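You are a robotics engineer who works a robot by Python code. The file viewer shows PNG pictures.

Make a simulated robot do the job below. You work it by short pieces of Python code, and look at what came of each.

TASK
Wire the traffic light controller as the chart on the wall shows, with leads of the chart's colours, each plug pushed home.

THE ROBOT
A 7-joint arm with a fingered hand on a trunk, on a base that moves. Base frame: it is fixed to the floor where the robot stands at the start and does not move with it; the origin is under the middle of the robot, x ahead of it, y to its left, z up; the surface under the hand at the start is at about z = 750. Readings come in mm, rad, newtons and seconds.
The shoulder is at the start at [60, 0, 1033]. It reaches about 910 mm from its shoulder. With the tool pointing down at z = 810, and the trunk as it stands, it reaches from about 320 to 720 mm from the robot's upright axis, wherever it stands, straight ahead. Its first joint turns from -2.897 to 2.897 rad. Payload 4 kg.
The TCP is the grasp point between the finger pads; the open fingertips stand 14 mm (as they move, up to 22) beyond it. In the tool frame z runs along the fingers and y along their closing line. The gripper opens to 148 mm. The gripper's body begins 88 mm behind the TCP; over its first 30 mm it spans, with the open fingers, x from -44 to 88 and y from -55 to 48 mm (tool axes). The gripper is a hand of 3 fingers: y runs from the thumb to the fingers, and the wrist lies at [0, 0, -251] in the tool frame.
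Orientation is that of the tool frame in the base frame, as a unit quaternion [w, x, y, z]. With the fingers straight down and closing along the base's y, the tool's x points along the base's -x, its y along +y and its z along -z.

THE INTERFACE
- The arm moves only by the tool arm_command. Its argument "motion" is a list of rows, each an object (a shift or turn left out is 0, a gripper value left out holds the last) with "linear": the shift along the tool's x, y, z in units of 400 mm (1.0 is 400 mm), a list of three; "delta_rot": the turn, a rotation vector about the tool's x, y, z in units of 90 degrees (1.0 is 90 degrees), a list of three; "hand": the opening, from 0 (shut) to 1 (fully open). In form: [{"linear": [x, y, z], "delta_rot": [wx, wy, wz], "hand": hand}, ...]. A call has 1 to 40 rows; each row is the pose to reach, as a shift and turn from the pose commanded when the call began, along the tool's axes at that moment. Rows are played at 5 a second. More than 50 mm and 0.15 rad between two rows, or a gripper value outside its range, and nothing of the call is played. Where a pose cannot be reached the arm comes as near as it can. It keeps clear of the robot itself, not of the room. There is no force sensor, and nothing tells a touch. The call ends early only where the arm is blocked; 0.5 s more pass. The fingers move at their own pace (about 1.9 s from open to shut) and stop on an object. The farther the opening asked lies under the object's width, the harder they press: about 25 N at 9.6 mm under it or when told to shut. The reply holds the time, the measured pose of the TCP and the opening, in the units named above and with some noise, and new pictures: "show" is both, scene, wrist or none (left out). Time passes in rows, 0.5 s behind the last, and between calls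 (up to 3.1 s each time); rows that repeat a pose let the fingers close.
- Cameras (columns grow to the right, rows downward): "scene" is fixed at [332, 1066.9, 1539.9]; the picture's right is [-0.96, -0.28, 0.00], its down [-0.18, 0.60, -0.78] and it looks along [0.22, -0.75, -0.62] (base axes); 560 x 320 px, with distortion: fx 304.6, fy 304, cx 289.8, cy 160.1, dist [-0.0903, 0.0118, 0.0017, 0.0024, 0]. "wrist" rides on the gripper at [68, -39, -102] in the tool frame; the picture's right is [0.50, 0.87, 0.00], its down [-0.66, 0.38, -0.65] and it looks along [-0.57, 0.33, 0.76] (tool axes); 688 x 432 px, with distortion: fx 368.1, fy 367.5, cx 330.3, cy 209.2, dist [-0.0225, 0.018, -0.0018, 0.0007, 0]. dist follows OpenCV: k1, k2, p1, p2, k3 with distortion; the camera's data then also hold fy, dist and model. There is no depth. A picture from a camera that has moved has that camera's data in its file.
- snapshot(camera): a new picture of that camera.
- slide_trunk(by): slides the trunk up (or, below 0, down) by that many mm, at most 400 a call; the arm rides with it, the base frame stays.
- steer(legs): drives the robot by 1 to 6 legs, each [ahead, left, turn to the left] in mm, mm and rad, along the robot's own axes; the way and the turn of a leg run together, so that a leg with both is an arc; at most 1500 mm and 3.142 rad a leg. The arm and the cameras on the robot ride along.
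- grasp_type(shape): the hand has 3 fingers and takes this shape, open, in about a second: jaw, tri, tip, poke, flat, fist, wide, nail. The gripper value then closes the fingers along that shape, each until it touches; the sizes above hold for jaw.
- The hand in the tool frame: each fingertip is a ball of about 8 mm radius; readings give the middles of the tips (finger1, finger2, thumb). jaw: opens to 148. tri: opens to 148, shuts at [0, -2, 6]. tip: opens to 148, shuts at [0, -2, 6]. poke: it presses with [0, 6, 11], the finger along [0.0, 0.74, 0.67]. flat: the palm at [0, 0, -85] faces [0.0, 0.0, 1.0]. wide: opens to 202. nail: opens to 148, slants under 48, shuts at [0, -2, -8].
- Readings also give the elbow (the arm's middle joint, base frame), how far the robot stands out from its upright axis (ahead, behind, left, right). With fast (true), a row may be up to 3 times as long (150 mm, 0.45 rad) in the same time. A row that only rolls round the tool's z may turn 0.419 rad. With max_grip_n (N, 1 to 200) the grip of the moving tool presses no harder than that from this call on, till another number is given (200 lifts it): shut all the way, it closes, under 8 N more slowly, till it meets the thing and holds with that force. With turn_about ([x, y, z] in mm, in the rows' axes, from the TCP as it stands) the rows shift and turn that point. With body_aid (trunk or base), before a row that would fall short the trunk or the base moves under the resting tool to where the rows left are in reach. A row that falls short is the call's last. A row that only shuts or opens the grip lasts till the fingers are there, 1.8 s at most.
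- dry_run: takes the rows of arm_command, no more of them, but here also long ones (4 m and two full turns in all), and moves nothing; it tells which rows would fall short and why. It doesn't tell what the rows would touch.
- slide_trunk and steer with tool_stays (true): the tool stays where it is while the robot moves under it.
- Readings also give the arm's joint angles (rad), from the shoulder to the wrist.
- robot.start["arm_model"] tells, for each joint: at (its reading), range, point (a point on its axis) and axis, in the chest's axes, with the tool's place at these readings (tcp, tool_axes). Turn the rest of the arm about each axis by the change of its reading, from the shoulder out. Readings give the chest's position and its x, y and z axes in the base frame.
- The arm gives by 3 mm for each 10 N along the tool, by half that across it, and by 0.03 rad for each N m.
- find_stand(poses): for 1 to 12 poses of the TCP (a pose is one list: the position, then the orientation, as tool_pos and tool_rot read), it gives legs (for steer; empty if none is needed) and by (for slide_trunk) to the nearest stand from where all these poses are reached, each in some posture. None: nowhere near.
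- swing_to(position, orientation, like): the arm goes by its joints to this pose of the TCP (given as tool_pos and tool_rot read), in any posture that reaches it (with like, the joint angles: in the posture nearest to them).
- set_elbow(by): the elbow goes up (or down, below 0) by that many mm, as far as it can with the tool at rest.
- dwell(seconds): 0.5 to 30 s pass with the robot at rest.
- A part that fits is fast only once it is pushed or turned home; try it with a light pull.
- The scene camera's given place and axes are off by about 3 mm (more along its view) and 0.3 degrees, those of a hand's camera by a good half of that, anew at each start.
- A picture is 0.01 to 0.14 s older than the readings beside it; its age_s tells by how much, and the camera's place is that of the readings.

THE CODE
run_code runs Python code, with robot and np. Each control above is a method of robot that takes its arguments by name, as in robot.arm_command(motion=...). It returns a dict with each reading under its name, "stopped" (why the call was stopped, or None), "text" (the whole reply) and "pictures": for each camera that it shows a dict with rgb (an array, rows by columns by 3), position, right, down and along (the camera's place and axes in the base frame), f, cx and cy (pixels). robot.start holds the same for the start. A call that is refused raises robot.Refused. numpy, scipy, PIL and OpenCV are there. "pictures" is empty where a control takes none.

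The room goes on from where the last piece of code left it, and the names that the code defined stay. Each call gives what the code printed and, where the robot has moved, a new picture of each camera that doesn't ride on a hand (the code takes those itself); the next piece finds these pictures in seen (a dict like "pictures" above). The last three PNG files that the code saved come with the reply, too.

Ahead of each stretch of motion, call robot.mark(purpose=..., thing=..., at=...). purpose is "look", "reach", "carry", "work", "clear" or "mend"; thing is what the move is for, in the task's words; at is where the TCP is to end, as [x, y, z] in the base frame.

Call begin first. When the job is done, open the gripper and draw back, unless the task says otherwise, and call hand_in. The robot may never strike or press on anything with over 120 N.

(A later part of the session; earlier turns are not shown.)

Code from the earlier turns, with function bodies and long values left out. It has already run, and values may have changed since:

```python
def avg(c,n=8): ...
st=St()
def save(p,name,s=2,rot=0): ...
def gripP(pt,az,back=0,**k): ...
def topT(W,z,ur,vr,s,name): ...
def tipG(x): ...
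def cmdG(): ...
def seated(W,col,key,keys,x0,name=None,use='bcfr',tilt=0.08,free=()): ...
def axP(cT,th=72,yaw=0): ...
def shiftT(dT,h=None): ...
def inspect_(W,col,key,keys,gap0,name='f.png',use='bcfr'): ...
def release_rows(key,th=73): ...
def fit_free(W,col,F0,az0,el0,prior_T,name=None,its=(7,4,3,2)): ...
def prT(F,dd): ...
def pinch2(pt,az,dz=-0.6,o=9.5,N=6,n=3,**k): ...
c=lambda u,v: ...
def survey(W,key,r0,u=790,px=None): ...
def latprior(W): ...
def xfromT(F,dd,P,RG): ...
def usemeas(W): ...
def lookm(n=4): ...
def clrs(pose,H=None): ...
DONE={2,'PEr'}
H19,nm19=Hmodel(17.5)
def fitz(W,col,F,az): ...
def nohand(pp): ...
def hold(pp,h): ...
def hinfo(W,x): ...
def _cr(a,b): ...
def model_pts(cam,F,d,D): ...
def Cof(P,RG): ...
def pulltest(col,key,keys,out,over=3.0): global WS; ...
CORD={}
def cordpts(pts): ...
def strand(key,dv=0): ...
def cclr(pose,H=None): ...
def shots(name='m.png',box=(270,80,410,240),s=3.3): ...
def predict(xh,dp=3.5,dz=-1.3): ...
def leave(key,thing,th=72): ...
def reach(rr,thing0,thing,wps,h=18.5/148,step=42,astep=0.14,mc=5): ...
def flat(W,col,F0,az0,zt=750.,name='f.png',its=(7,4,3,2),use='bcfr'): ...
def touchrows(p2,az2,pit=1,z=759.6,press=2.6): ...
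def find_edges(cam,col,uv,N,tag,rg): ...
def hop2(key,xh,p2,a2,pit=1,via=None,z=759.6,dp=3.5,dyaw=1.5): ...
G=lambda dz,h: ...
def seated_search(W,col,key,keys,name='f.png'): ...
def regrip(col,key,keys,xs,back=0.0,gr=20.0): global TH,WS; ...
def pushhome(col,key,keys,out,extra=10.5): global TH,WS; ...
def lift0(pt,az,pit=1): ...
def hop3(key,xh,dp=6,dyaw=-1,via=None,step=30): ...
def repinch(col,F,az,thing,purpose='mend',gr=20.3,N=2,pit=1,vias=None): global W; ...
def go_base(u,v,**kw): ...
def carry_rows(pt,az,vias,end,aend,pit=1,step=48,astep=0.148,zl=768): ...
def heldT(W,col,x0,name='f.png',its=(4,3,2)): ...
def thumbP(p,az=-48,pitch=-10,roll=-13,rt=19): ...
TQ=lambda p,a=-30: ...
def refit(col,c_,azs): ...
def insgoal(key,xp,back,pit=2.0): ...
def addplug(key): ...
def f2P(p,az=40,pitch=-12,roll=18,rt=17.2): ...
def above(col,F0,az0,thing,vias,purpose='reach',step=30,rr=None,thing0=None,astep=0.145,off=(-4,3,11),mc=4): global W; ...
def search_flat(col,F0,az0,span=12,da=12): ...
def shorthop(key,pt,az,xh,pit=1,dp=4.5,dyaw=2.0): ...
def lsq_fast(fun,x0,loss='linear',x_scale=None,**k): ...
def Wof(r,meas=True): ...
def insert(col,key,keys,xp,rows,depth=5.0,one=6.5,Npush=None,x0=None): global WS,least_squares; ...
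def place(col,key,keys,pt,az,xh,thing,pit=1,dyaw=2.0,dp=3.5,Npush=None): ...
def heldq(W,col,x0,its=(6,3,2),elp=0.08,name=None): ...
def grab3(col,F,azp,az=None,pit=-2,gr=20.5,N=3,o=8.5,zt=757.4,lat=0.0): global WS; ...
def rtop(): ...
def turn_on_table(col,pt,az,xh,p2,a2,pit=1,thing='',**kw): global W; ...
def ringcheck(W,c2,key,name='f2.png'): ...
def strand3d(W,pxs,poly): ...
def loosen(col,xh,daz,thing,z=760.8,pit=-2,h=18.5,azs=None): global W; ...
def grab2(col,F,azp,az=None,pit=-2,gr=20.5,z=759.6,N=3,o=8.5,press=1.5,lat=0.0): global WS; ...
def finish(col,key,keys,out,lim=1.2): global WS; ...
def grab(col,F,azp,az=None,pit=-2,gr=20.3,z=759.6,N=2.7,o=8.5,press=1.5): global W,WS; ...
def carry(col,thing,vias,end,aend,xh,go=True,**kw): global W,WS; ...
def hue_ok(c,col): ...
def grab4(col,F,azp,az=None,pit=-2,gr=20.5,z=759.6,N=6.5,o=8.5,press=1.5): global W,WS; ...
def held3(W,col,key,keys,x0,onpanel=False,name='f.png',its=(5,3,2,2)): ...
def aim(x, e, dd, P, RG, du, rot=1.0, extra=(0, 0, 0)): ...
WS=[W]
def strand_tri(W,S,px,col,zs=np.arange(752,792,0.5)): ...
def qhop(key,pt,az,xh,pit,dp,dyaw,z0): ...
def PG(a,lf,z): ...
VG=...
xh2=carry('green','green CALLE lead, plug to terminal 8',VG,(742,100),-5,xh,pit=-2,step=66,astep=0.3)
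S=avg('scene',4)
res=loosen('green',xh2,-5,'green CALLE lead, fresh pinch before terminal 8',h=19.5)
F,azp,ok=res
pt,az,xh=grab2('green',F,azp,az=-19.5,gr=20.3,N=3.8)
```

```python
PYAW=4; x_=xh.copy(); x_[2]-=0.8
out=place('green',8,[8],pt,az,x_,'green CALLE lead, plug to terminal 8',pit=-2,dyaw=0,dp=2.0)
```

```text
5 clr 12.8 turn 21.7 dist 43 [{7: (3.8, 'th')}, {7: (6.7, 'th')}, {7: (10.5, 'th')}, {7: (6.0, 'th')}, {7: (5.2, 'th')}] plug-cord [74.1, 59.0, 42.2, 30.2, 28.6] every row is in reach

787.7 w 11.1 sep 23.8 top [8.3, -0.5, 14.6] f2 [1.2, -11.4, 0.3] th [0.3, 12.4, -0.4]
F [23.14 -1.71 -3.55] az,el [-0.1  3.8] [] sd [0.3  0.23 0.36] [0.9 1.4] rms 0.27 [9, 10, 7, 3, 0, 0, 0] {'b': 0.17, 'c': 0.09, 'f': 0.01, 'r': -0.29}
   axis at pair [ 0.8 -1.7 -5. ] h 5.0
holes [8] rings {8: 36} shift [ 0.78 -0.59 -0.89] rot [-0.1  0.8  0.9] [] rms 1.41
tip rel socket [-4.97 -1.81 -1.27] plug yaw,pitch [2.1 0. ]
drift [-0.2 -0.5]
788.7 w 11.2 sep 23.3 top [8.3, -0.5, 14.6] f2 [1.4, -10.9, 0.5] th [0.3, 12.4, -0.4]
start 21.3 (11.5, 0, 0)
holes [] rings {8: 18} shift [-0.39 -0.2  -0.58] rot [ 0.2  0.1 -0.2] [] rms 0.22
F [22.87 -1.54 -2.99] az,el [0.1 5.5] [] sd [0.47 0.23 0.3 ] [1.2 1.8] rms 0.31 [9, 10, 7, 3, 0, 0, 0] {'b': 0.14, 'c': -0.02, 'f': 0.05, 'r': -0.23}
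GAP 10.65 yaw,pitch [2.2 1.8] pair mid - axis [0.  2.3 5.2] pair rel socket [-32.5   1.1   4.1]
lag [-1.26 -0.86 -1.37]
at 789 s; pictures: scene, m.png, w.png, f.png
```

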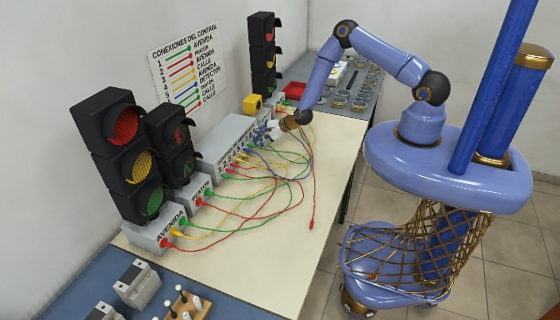

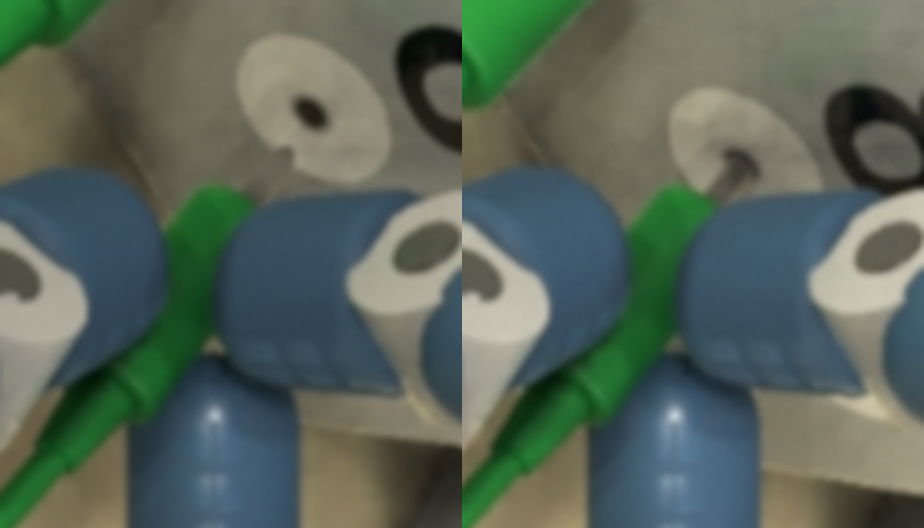

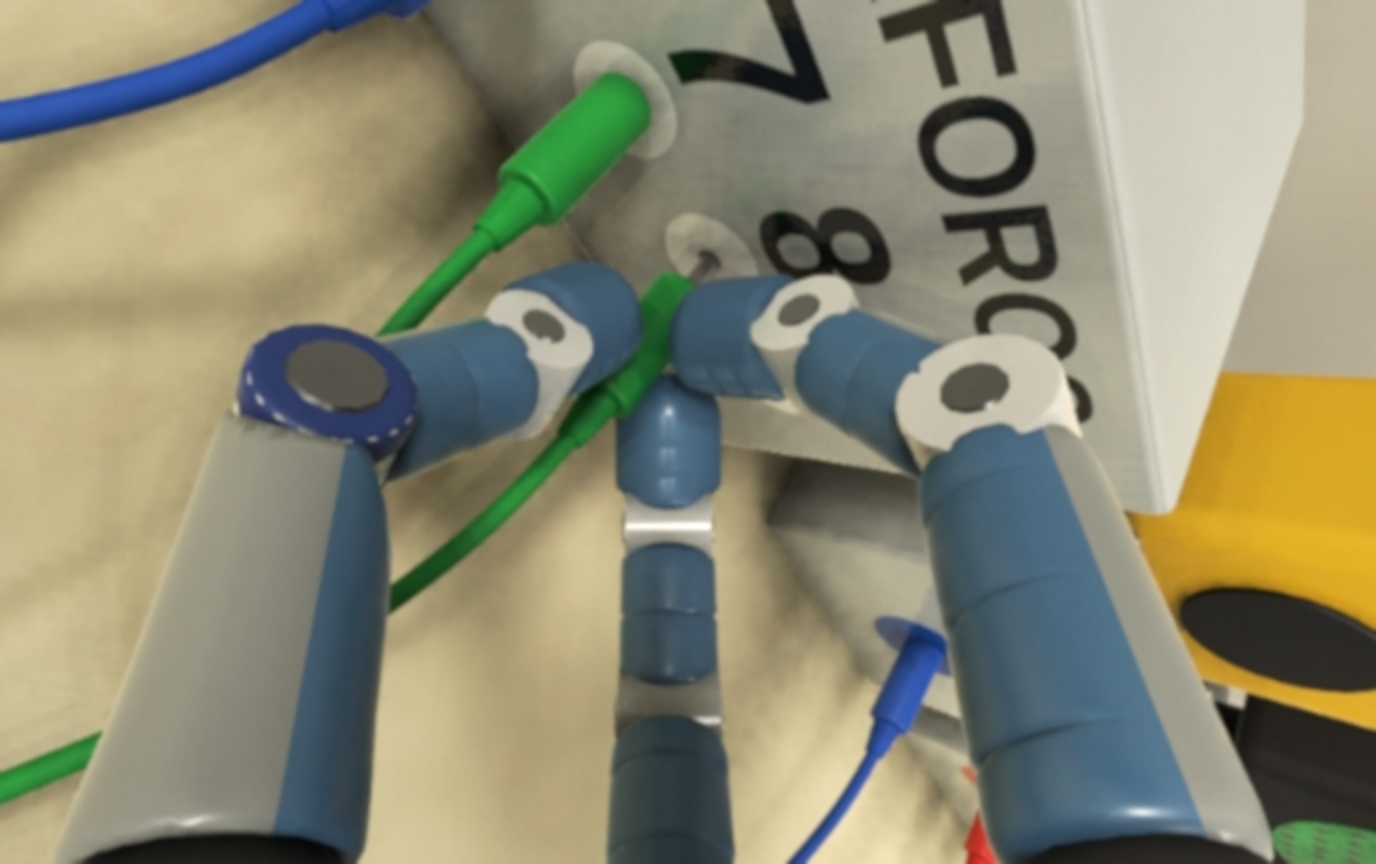

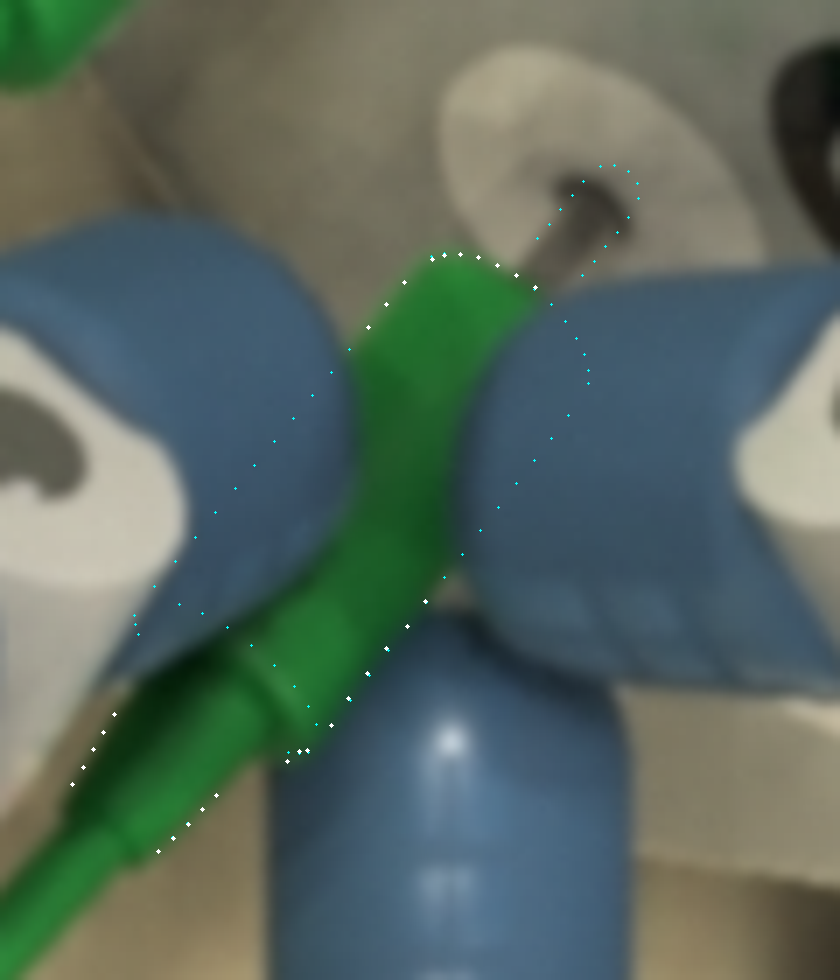

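```python
YB=4; robot.mark(purpose='work',thing='green CALLE lead, plug at terminal 8',at=st.p.round(0).tolist())
out=regrip('green',8,[8],out[0])
if out is not None: save(WS[-1],'w.png',2)
```

```text
790.2 w 21.6 sep 31.5 top [14.7, 0.1, 20.3] f2 [-0.2, -15.9, -2.2] th [-1.1, 15.6, -1.8]
holes [] rings {8: 13} shift [ 0.07 -0.37 -0.44] rot [-0.1 -0.8  0.5] [] rms 0.44
F [21.28 -0.75 -4.22] az,el [-2.8  8. ] [] sd [0.36 0.2  0.25] [0.9 1.5] rms 0.21 [18, 10, 13, 3, 0, 0, 0] {'b': 0.06, 'c': 0.21, 'f': 0.03, 'r': -0.29}
GAP 11.56 yaw,pitch [-0.6  4.4] pair mid - axis [-0.  -0.5  5.3] pair rel socket [-33.3   0.    2.6]
off [-0.48 -0.96 -0.97]
792.6 w 7.3 sep 18.6 top [12.1, -0.3, 17.0] f2 [1.7, -8.6, 1.5] th [1.6, 10.0, 1.4]
holes [] rings {8: 12} shift [ 0.2  -0.29 -1.22] rot [ 0.5  0.7 -0.6] [] rms 0.37
F [24.   -1.81  2.27] az,el [ -3.6 -15.8] [] sd [0.53 0.29 0.46] [1. 1.] rms 0.27 [8, 10, 7, 3, 0, 0, 0] {'b': -0.16, 'c': -0.26, 'f': -0.09, 'r': -0.12}
GAP 12.14 yaw,pitch [0.3 4.5] pair mid - axis [ 0.   1.1 -7.2] pair rel socket [-33.    1.2  -9.4]
C rel socket [-31.74   0.55  -4.36] lag [-0.61 -0.46 -1.43]
at 793 s; pictures: scene, f.png, w.png
```

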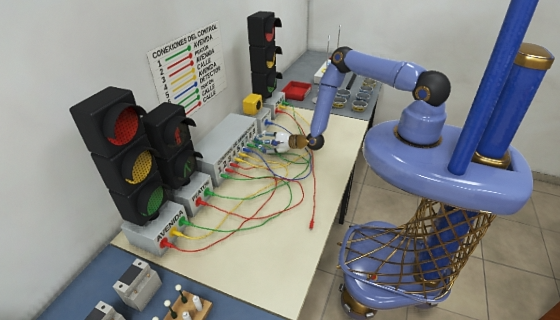

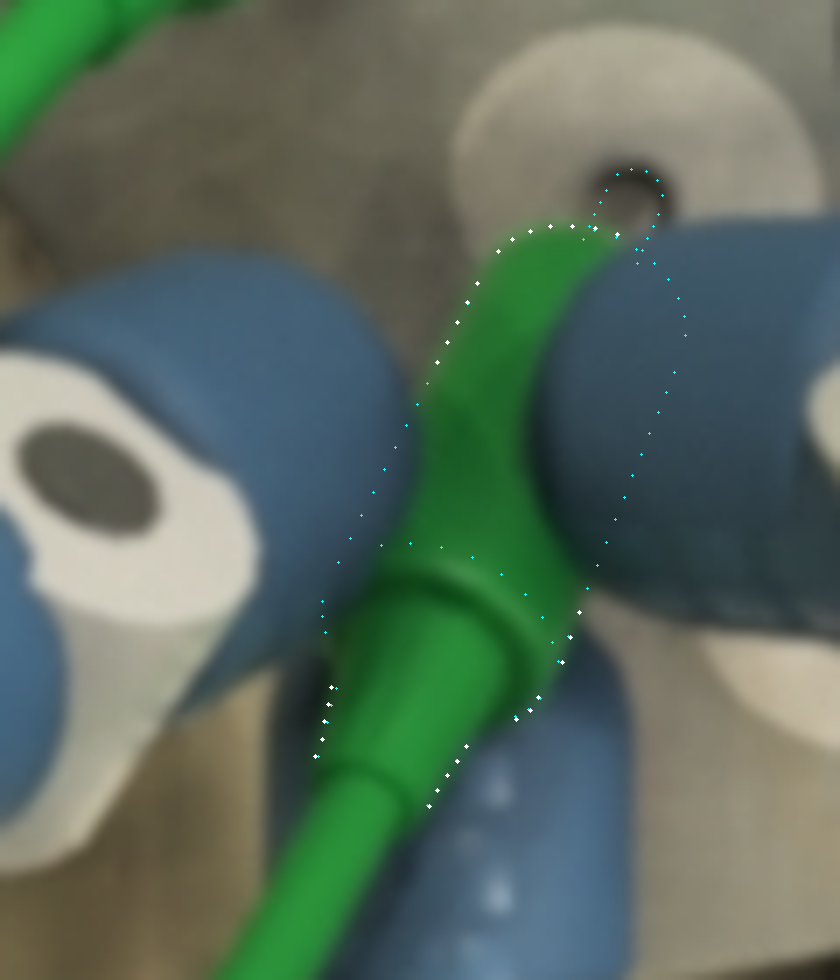

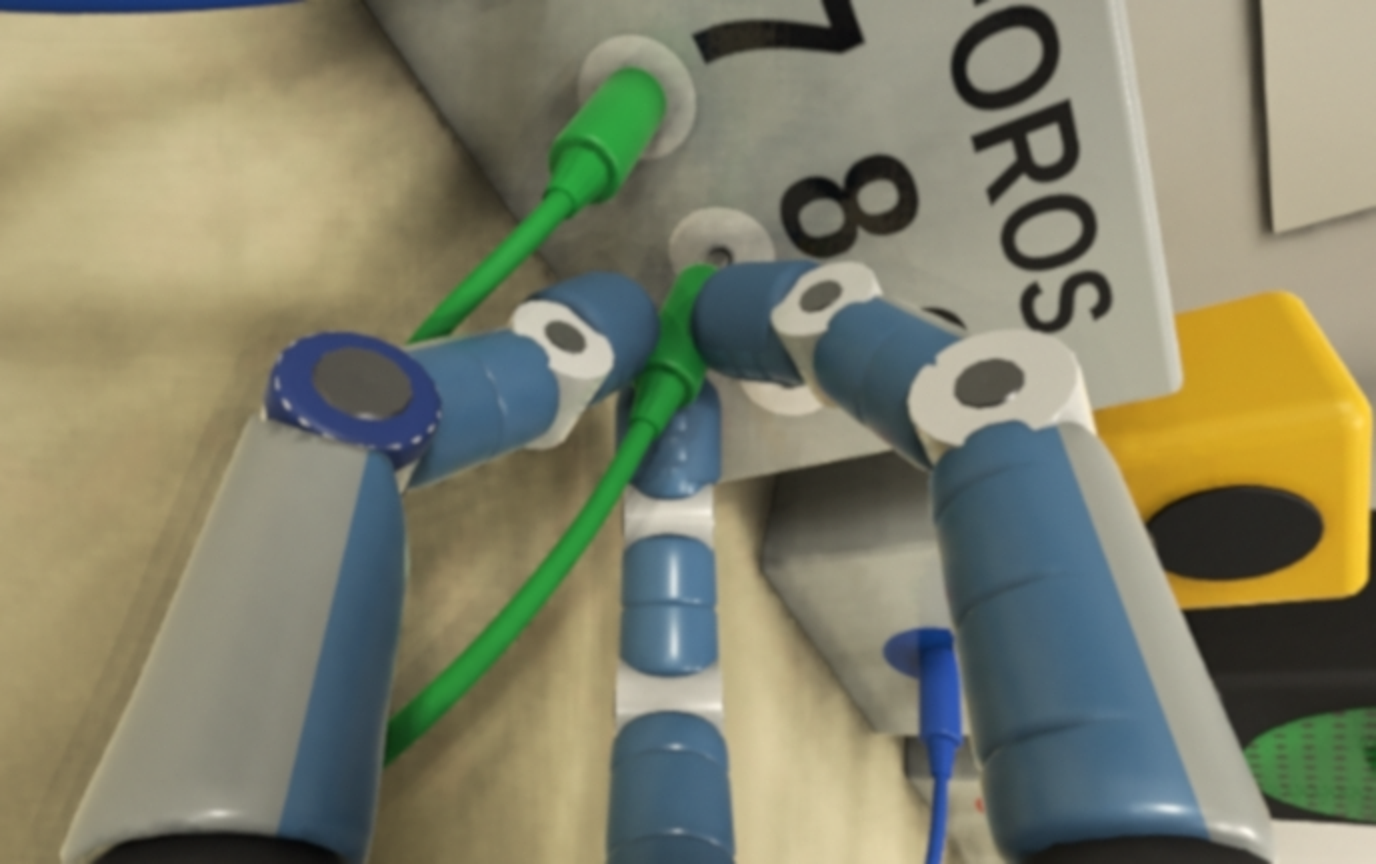

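```python
out=finish('green',8,[8,9],out)
```

```text
794.1 w 8.0 sep 17.2 top [10.7, -0.5, 16.9] f2 [0.2, -7.3, 2.0] th [0.7, 9.8, 1.8]
holes [9] rings {9: 8} shift [-0.78  0.25 -0.5 ] rot [ 0.7  2.1 -1. ] [] rms 0.31
holes [9] rings {9: 8} shift [-0.78  0.25 -0.5 ] rot [ 0.7  2.1 -1. ] [] rms 0.31
F [23.54 -2.5   0.17] az,el [ -1.4 -15.9] [] sd [0.28 0.14 0.25] [0.7 0.7] rms 0.34 [7, 10, 7, 4, 0, 0, 0] {'b': -0.42, 'c': -0.18, 'f': -0.07, 'r': -0.1}
GAP 0.00 yaw,pitch [2.8 1.1] pair mid - axis [ 0.   3.2 -4.8] pair rel socket [-22.8   2.2  -4.8]
C rel socket [-20.     1.1    0.02] lag [-11.17   0.48  -0.21]
795.0 w 7.7 sep 18.7 top [11.5, 0.2, 15.9] f2 [2.0, -8.8, 1.4] th [0.7, 9.8, 1.8]
holes [9] rings {9: 11} shift [-0.61  0.11 -1.18] rot [ 1.1  2.6 -1.1] [] rms 0.23
holes [9] rings {9: 11} shift [-0.61  0.11 -1.18] rot [ 1.1  2.6 -1.1] [] rms 0.23
F [25.19 -2.17 -0.67] az,el [ -0.2 -17. ] [] sd [0.28 0.15 0.27] [0.7 0.7] rms 0.32 [7, 10, 7, 4, 0, 0, 0] {'b': -0.4, 'c': -0.15, 'f': -0.03, 'r': -0.12}
GAP 0.22 yaw,pitch [3.7 0.2] pair mid - axis [ 0.   2.6 -5. ] pair rel socket [-23.8   1.1  -4.4]
C rel socket [-22.01   0.66   0.5 ] lag [1.01 0.5  0.26]
t 795.0 pos [772.1, 75.7, 791.0] err [1.6 0.5 1. ] rerr [-0.001 -0.005  0.001] w 7.7 tips [[10.8, 6.0, 6.1], [-8.7, 5.1, 6.4], [0.3, -11.2, 5.1]] q [0.468, 1.428, 0.476, 1.812, -0.278, -1.18, 0.546] base [96.1, 122.4, -0.09]
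at 795 s; pictures: scene, f.png, m.png
```

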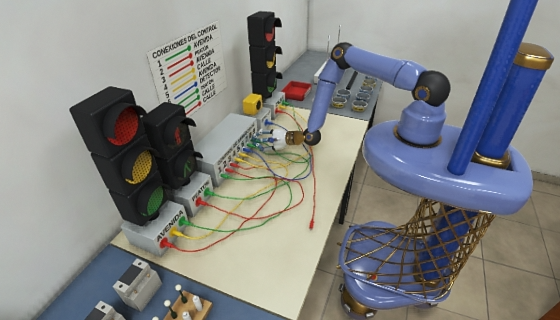

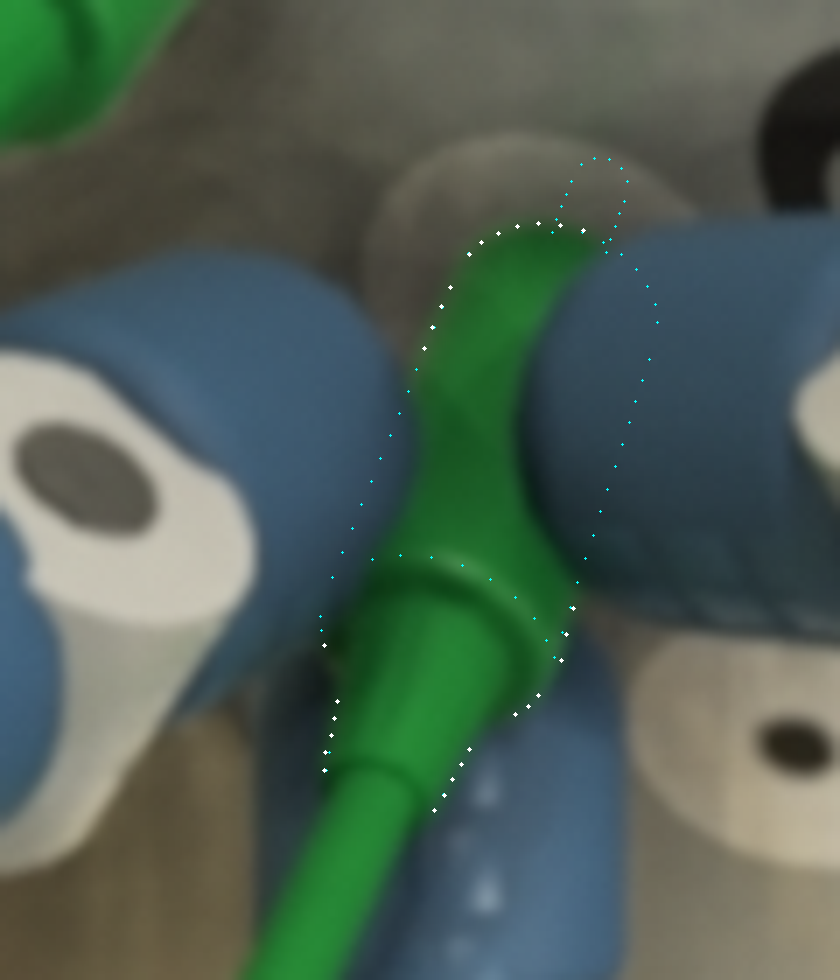

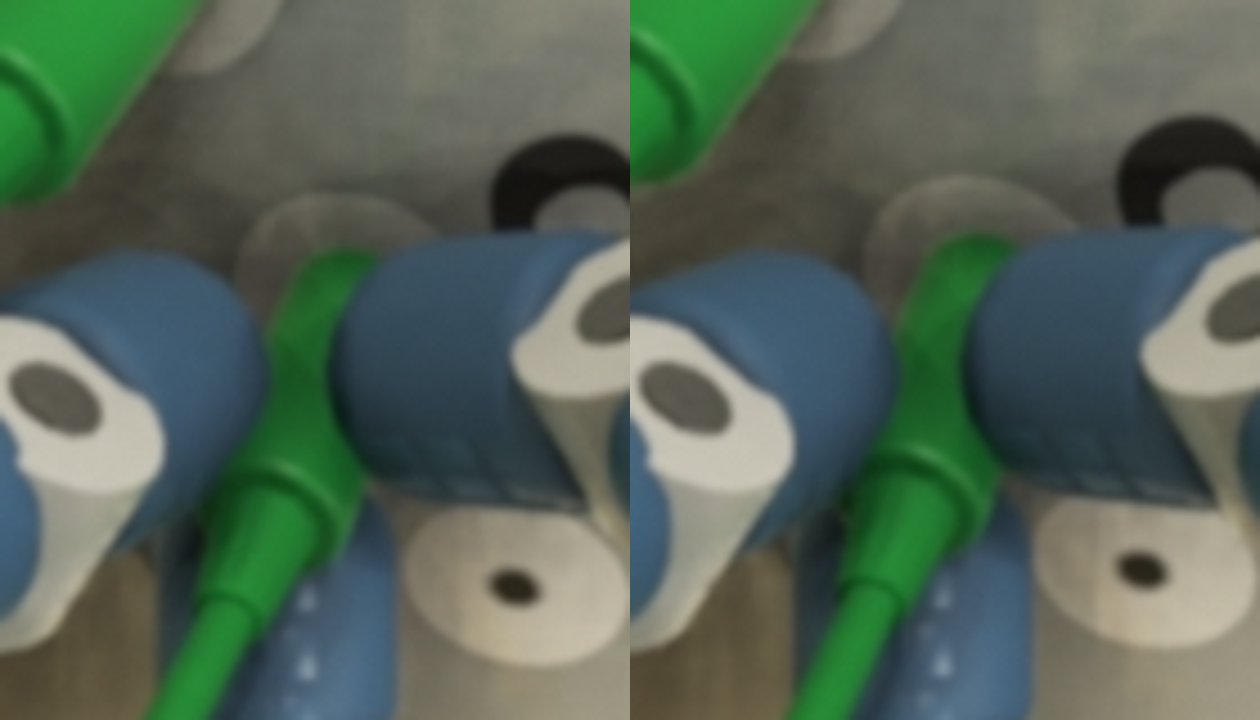

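```python
DONE.add(8); addplug(8); CORD[8]=cordpts([[752,141,788],[735,141,787],[715,142,783],[690,145,777],[660,150,770],[630,158,763],[590,168,756]])
S=avg('scene',6); topT(S,755,(360,600),(150,560),3.4,'m.png')
res=above('red',[409,476,756],99,'red CALLE lead, left plug',[gripP([665,160,835],12,pitch=0),gripP([540,280,830],52,pitch=0),gripP([440,400,802],88,pitch=1)],step=44,rr=release_rows(8,73),thing0='green CALLE lead, plug at terminal 8',off=(-7,6,14))
print(res); S=avg('scene',4); topT(S,755,(330,830),(-290,790),1.3,'t.png')
```

```text
15 clr 23.1 [] every row is in reach

t 800.5 pos [444.4, 410.6, 780.8] err [ 0.3 -0.7 -1.9] rerr [ 0.001 -0.004 -0.003] w 18.4 tips [[15.2, 8.2, 5.3], [-14.7, 7.4, 5.0], [-0.3, -16.6, 5.7]] q [0.398, 1.435, 0.712, 2.136, -1.51, -0.227, 0.641] base [95.7, 122.4, -0.09]
[ 0.4 -0.2 -1.3]
start 34.1 [409. 476. 756.] 99
red F [408.4 475.4 756. ] az 99.4 rms 0.29 [14, 10, 13, 3, 0, 0, 0]
(array([408.37331978, 475.39777308, 756.02907535]), np.float64(99.38405677192944), True)
at 800 s; pictures: scene, w.png, f.png, t.png
```

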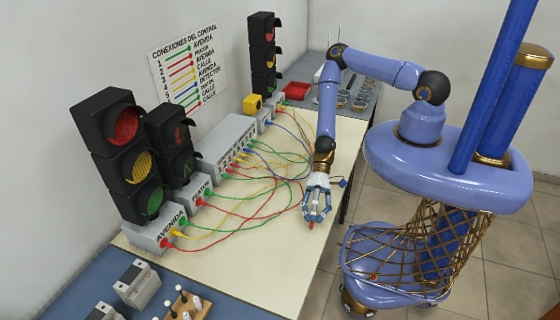

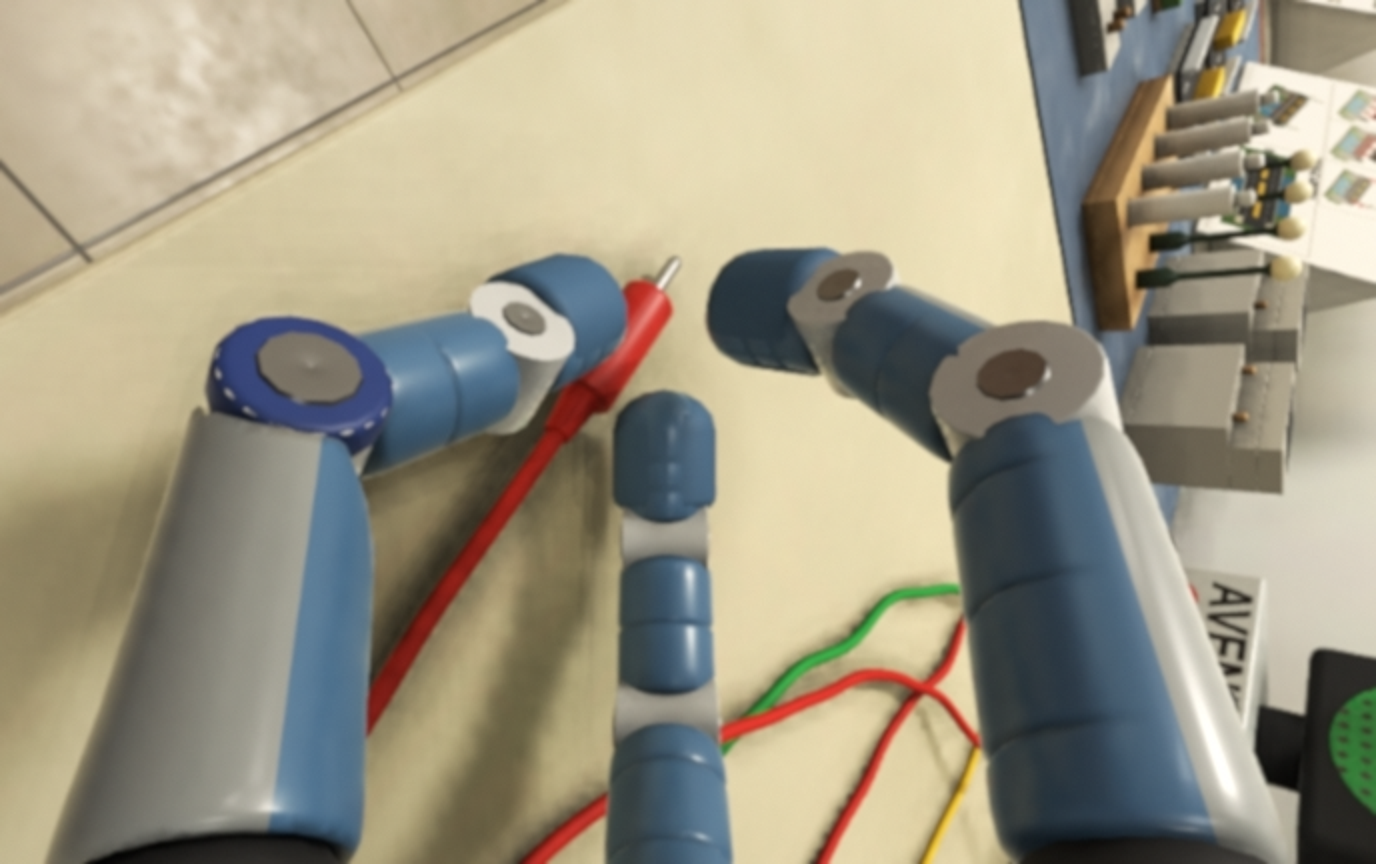

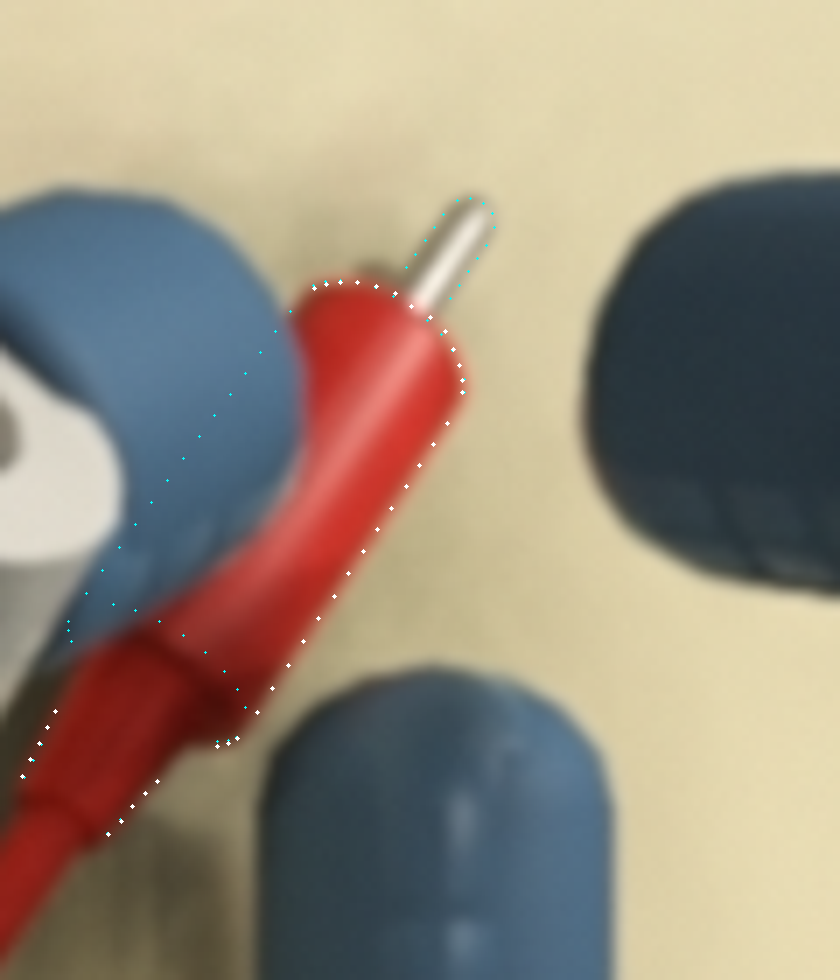

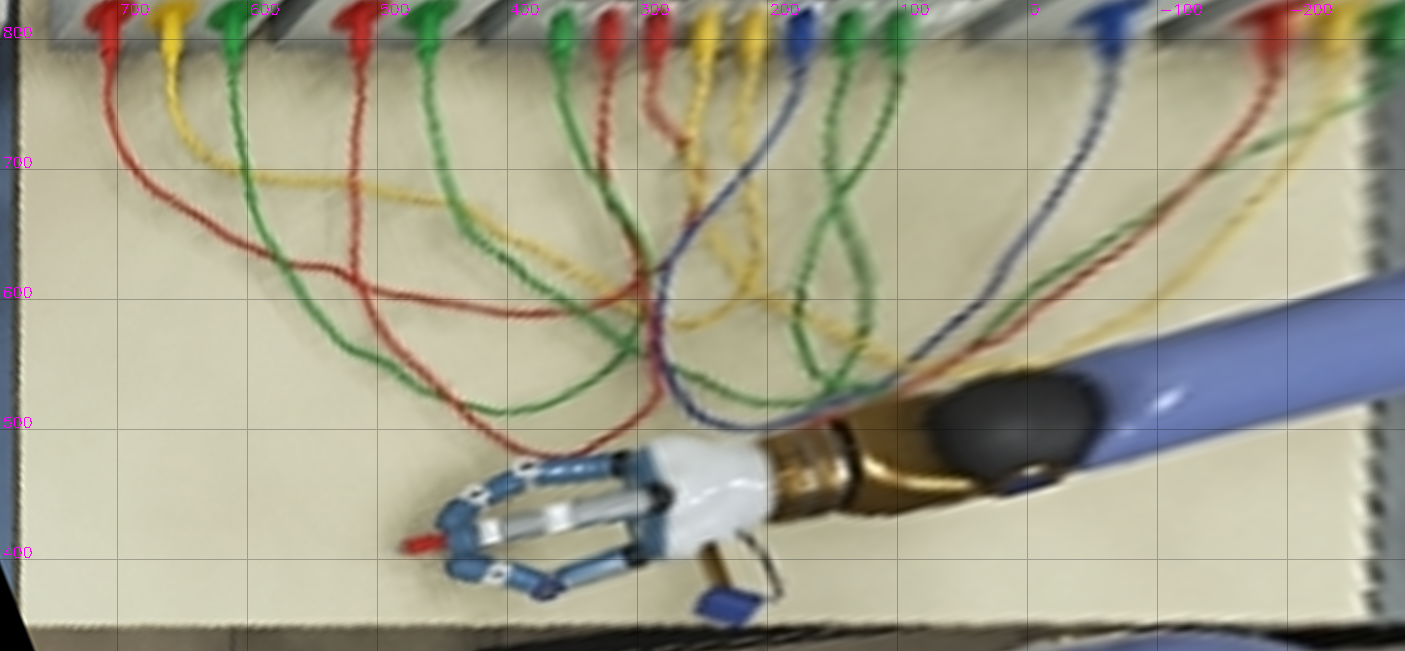

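```python
F,az,ok=res
robot.mark(purpose='reach',thing='red CALLE lead, left plug',at=gripP([412,455,759.6],az,pitch=-2)[0].round(0).tolist())
pt,xh,ok=grab('red',F,az,gr=19.8,N=3.9)
print(ok)
CORD[7]=cordpts([[752,176,788],[735,177,787],[715,178,783],[690,174,775],[665,162,766],[645,145,760],[600,124,754]])
CORD[8]=cordpts([[752,141,788],[735,141,787],[715,144,784],[690,151,779],[665,162,772],[630,176,764],[590,180,756]])
for v_ in (60,70,80):
    for a in (-20,-5): print(v_,a,cclr(gripP([742,v_,760],a,pitch=-2),H19),end=' | ')
    print()
VG=[(445,448,775,82),(500,400,790,50),(555,310,796,16),(590,200,797,-12),(628,105,794,-22),(695,72,784,-14),(730,68,771,-10)]
_=carry('red','',VG,(742,68),-10,xh,go=False,pit=-2,step=70,astep=0.3)
```

```text
down 801.4 w 18.4 sep 28.0 top [13.5, 0.5, 20.4] f2 [-1.4, -13.8, -1.2] th [-0.6, 14.2, -1.2]
shut 802.3 w 12.8 sep 23.6 top [8.1, -0.9, 14.0] f2 [1.7, -12.5, 1.0] th [-0.1, 11.0, 0.4] [-0.8  0.   0.4] [ 9.  13.7 13. ]
F [19.53 -0.44 -1.99] az,el [3.4 2.4] [] sd [0.31 0.26 0.4 ] [0.8 1.2] rms 0.33 [8, 10, 7, 3, 0, 0, 0] {'b': 0.12, 'c': 0.07, 'f': -0.04, 'r': -0.3}
   axis at pair [ 0.8 -1.6 -2.8] h 3.4
True
60 -20 {} | 60 -5 {} | 
70 -20 {8: (8.2, 'th')} | 70 -5 {} | 
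80 -20 {8: (-1.3, 'th')} | 80 -5 {8: (11.1, 'th')} | 
13 29.1 []
every row is in reach

every row is in reach
fingertips at the last pose, as now bent (base frame): [[753.0, 1.0, 775.0], [743.0, -9.0, 761.0], [747.0, 14.0, 761.0]]
at 802 s; pictures: scene, f.png, w.png
```

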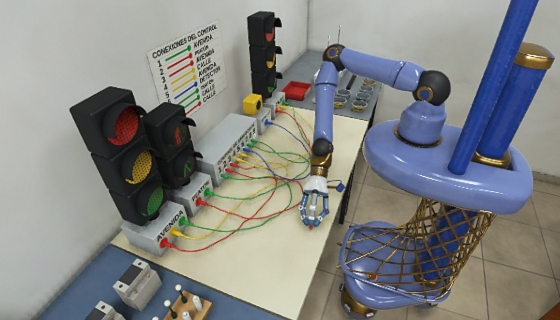

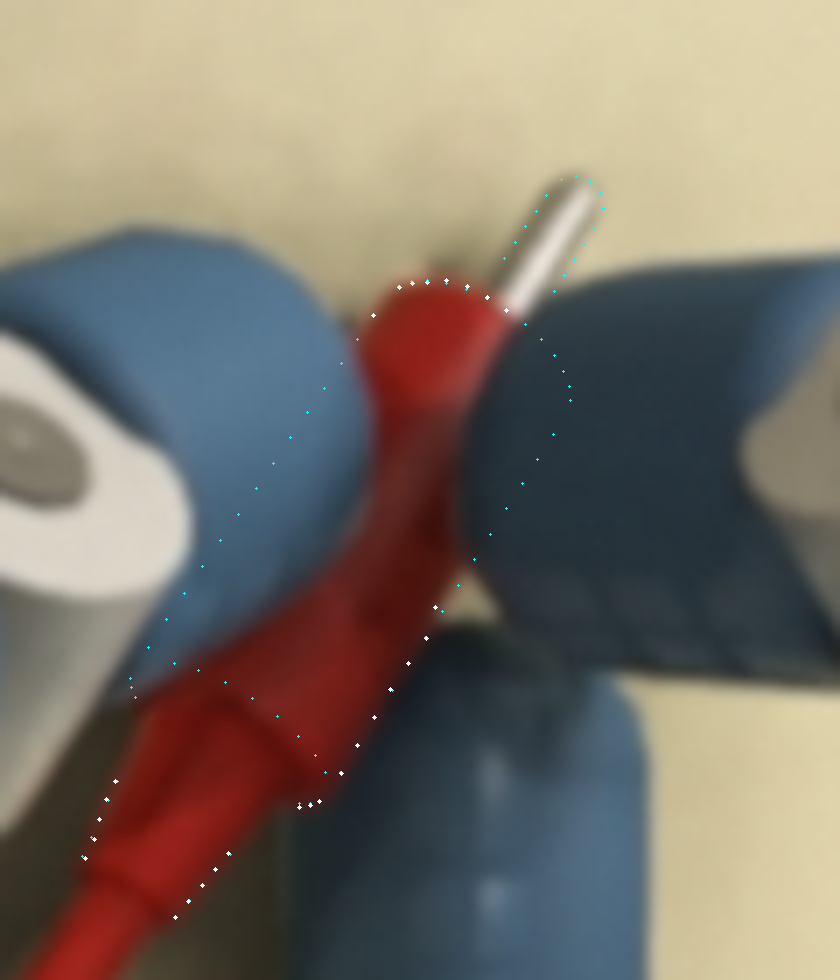

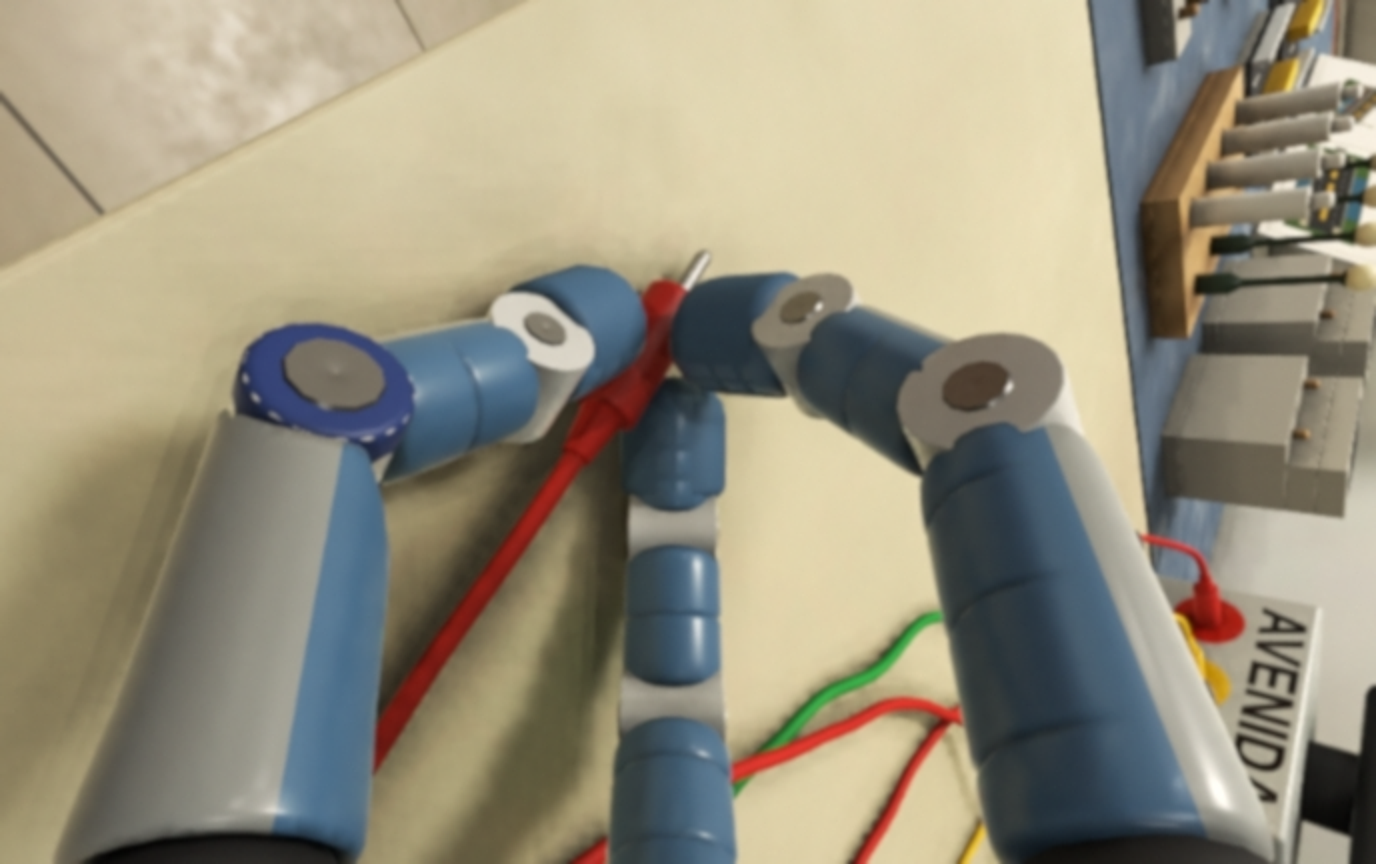

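```python
import inspect
thing='red CALLE lead, plug to terminal 9'
xh2=carry('red',thing,VG,(742,68),-10,xh,pit=-2,step=70,astep=0.3)
print(xh2)
```

```text
13 29.1 []
every row is in reach

805.5 w 11.8 sep 22.3 top [7.2, 0.4, 14.4] f2 [0.6, -10.2, 0.2] th [-0.4, 12.1, 0.5] [-0.2 -3.4  2.8]
F [19.79 -0.02 -2.41] az,el [-0.1  4.4] [] sd [0.41 0.28 0.42] [1.2 1.9] rms 0.21 [9, 7, 7, 3, 0, 0, 0] {'b': -0.02, 'c': -0.12, 'f': -0.01, 'r': -0.09}
   axis at pair [ 0.1  0.  -3.9] h 4.3
True
[ 1.97866919e+01 -1.76278391e-02 -2.40847152e+00 -2.35789280e-03
  7.60169636e-02]
at 805 s; pictures: scene, w.png, f.png
```

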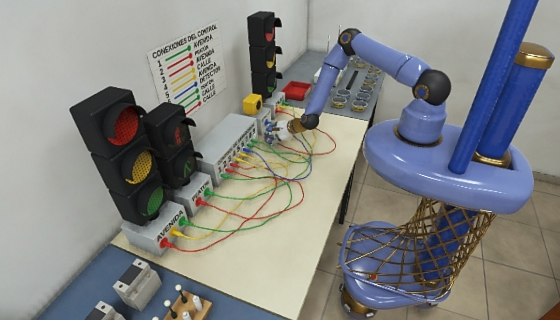

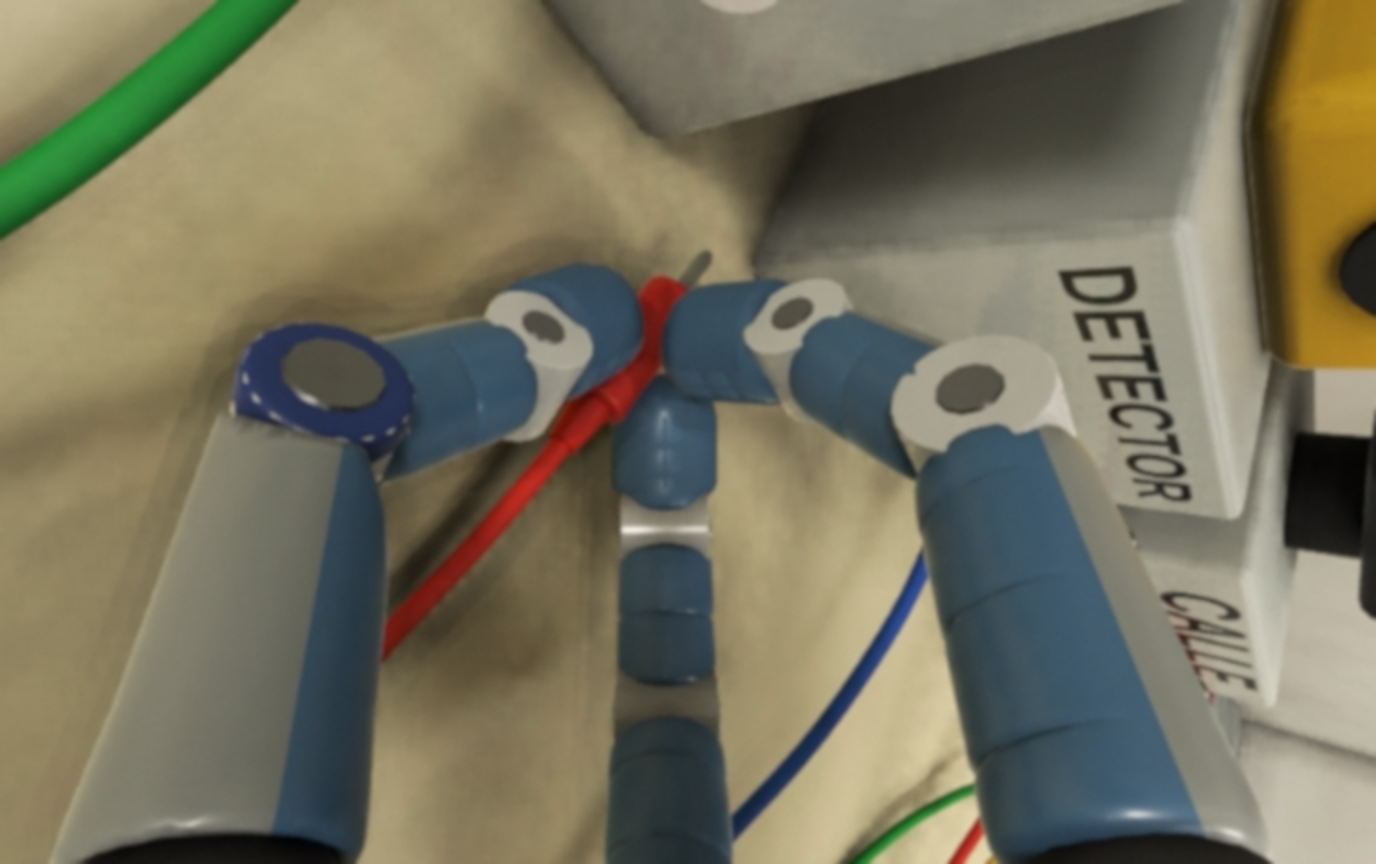

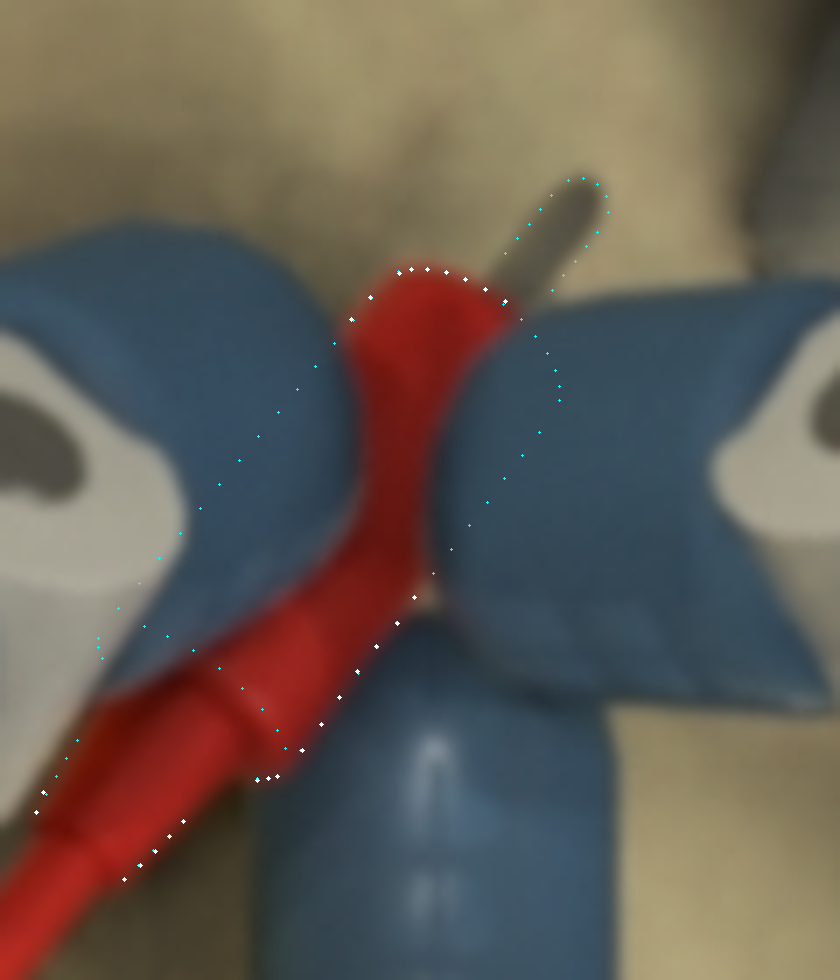

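```python
print(cmdG())
```

```text
(array([742. ,  68. , 760.3]), array([[ 9.84207835e-01,  1.73648178e-01,  3.43692949e-02],
       [-1.73542396e-01,  9.84807753e-01, -6.06023400e-03],
       [-3.48994967e-02, -4.24093935e-17,  9.99390827e-01]]))
at 805 s; pictures: none, as the robot has not moved
```

```python
S=avg('scene',6); topT(S,755,(330,830),(-290,590),1.5,'t.png')
```

```text
at 805 s; pictures: t.png
```

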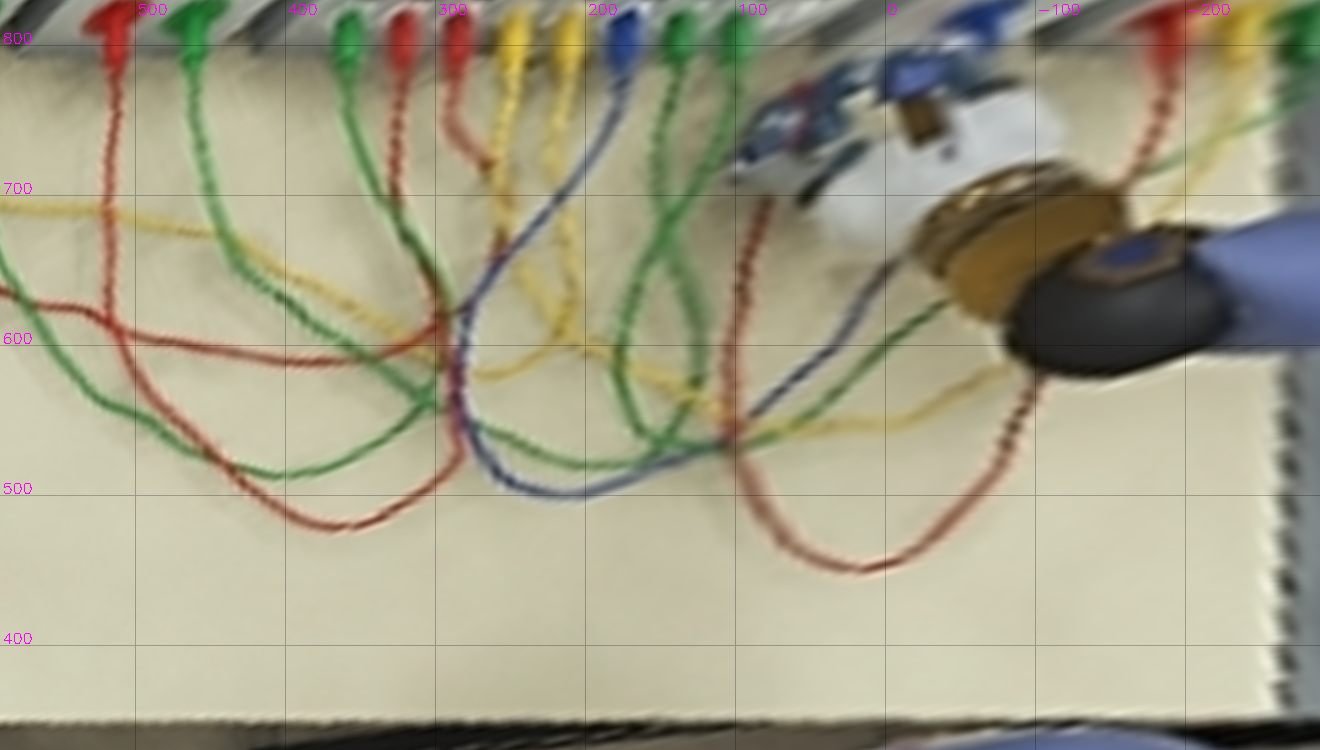

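```python
res=loosen('red',xh2,-3,thing,h=19.5); print(res)
```

```text
806.4 w 17.8 sep 28.9 top [9.5, 0.7, 17.5] f2 [-0.4, -13.5, -1.9] th [-0.6, 15.4, -1.2] [-0.2 -1.1  1.5] hand -13.0
start 22.0 [761.3  62.  756. ] -17.0
red F [759.8  63.2 756. ] az -15.8 rms 0.19 [13, 10, 8, 3, 0, 0, 0]
(array([759.84262125,  63.24419086, 755.98133473]), np.float64(-15.83348569066626), True)
at 806 s; pictures: scene, w.png, f.png
```

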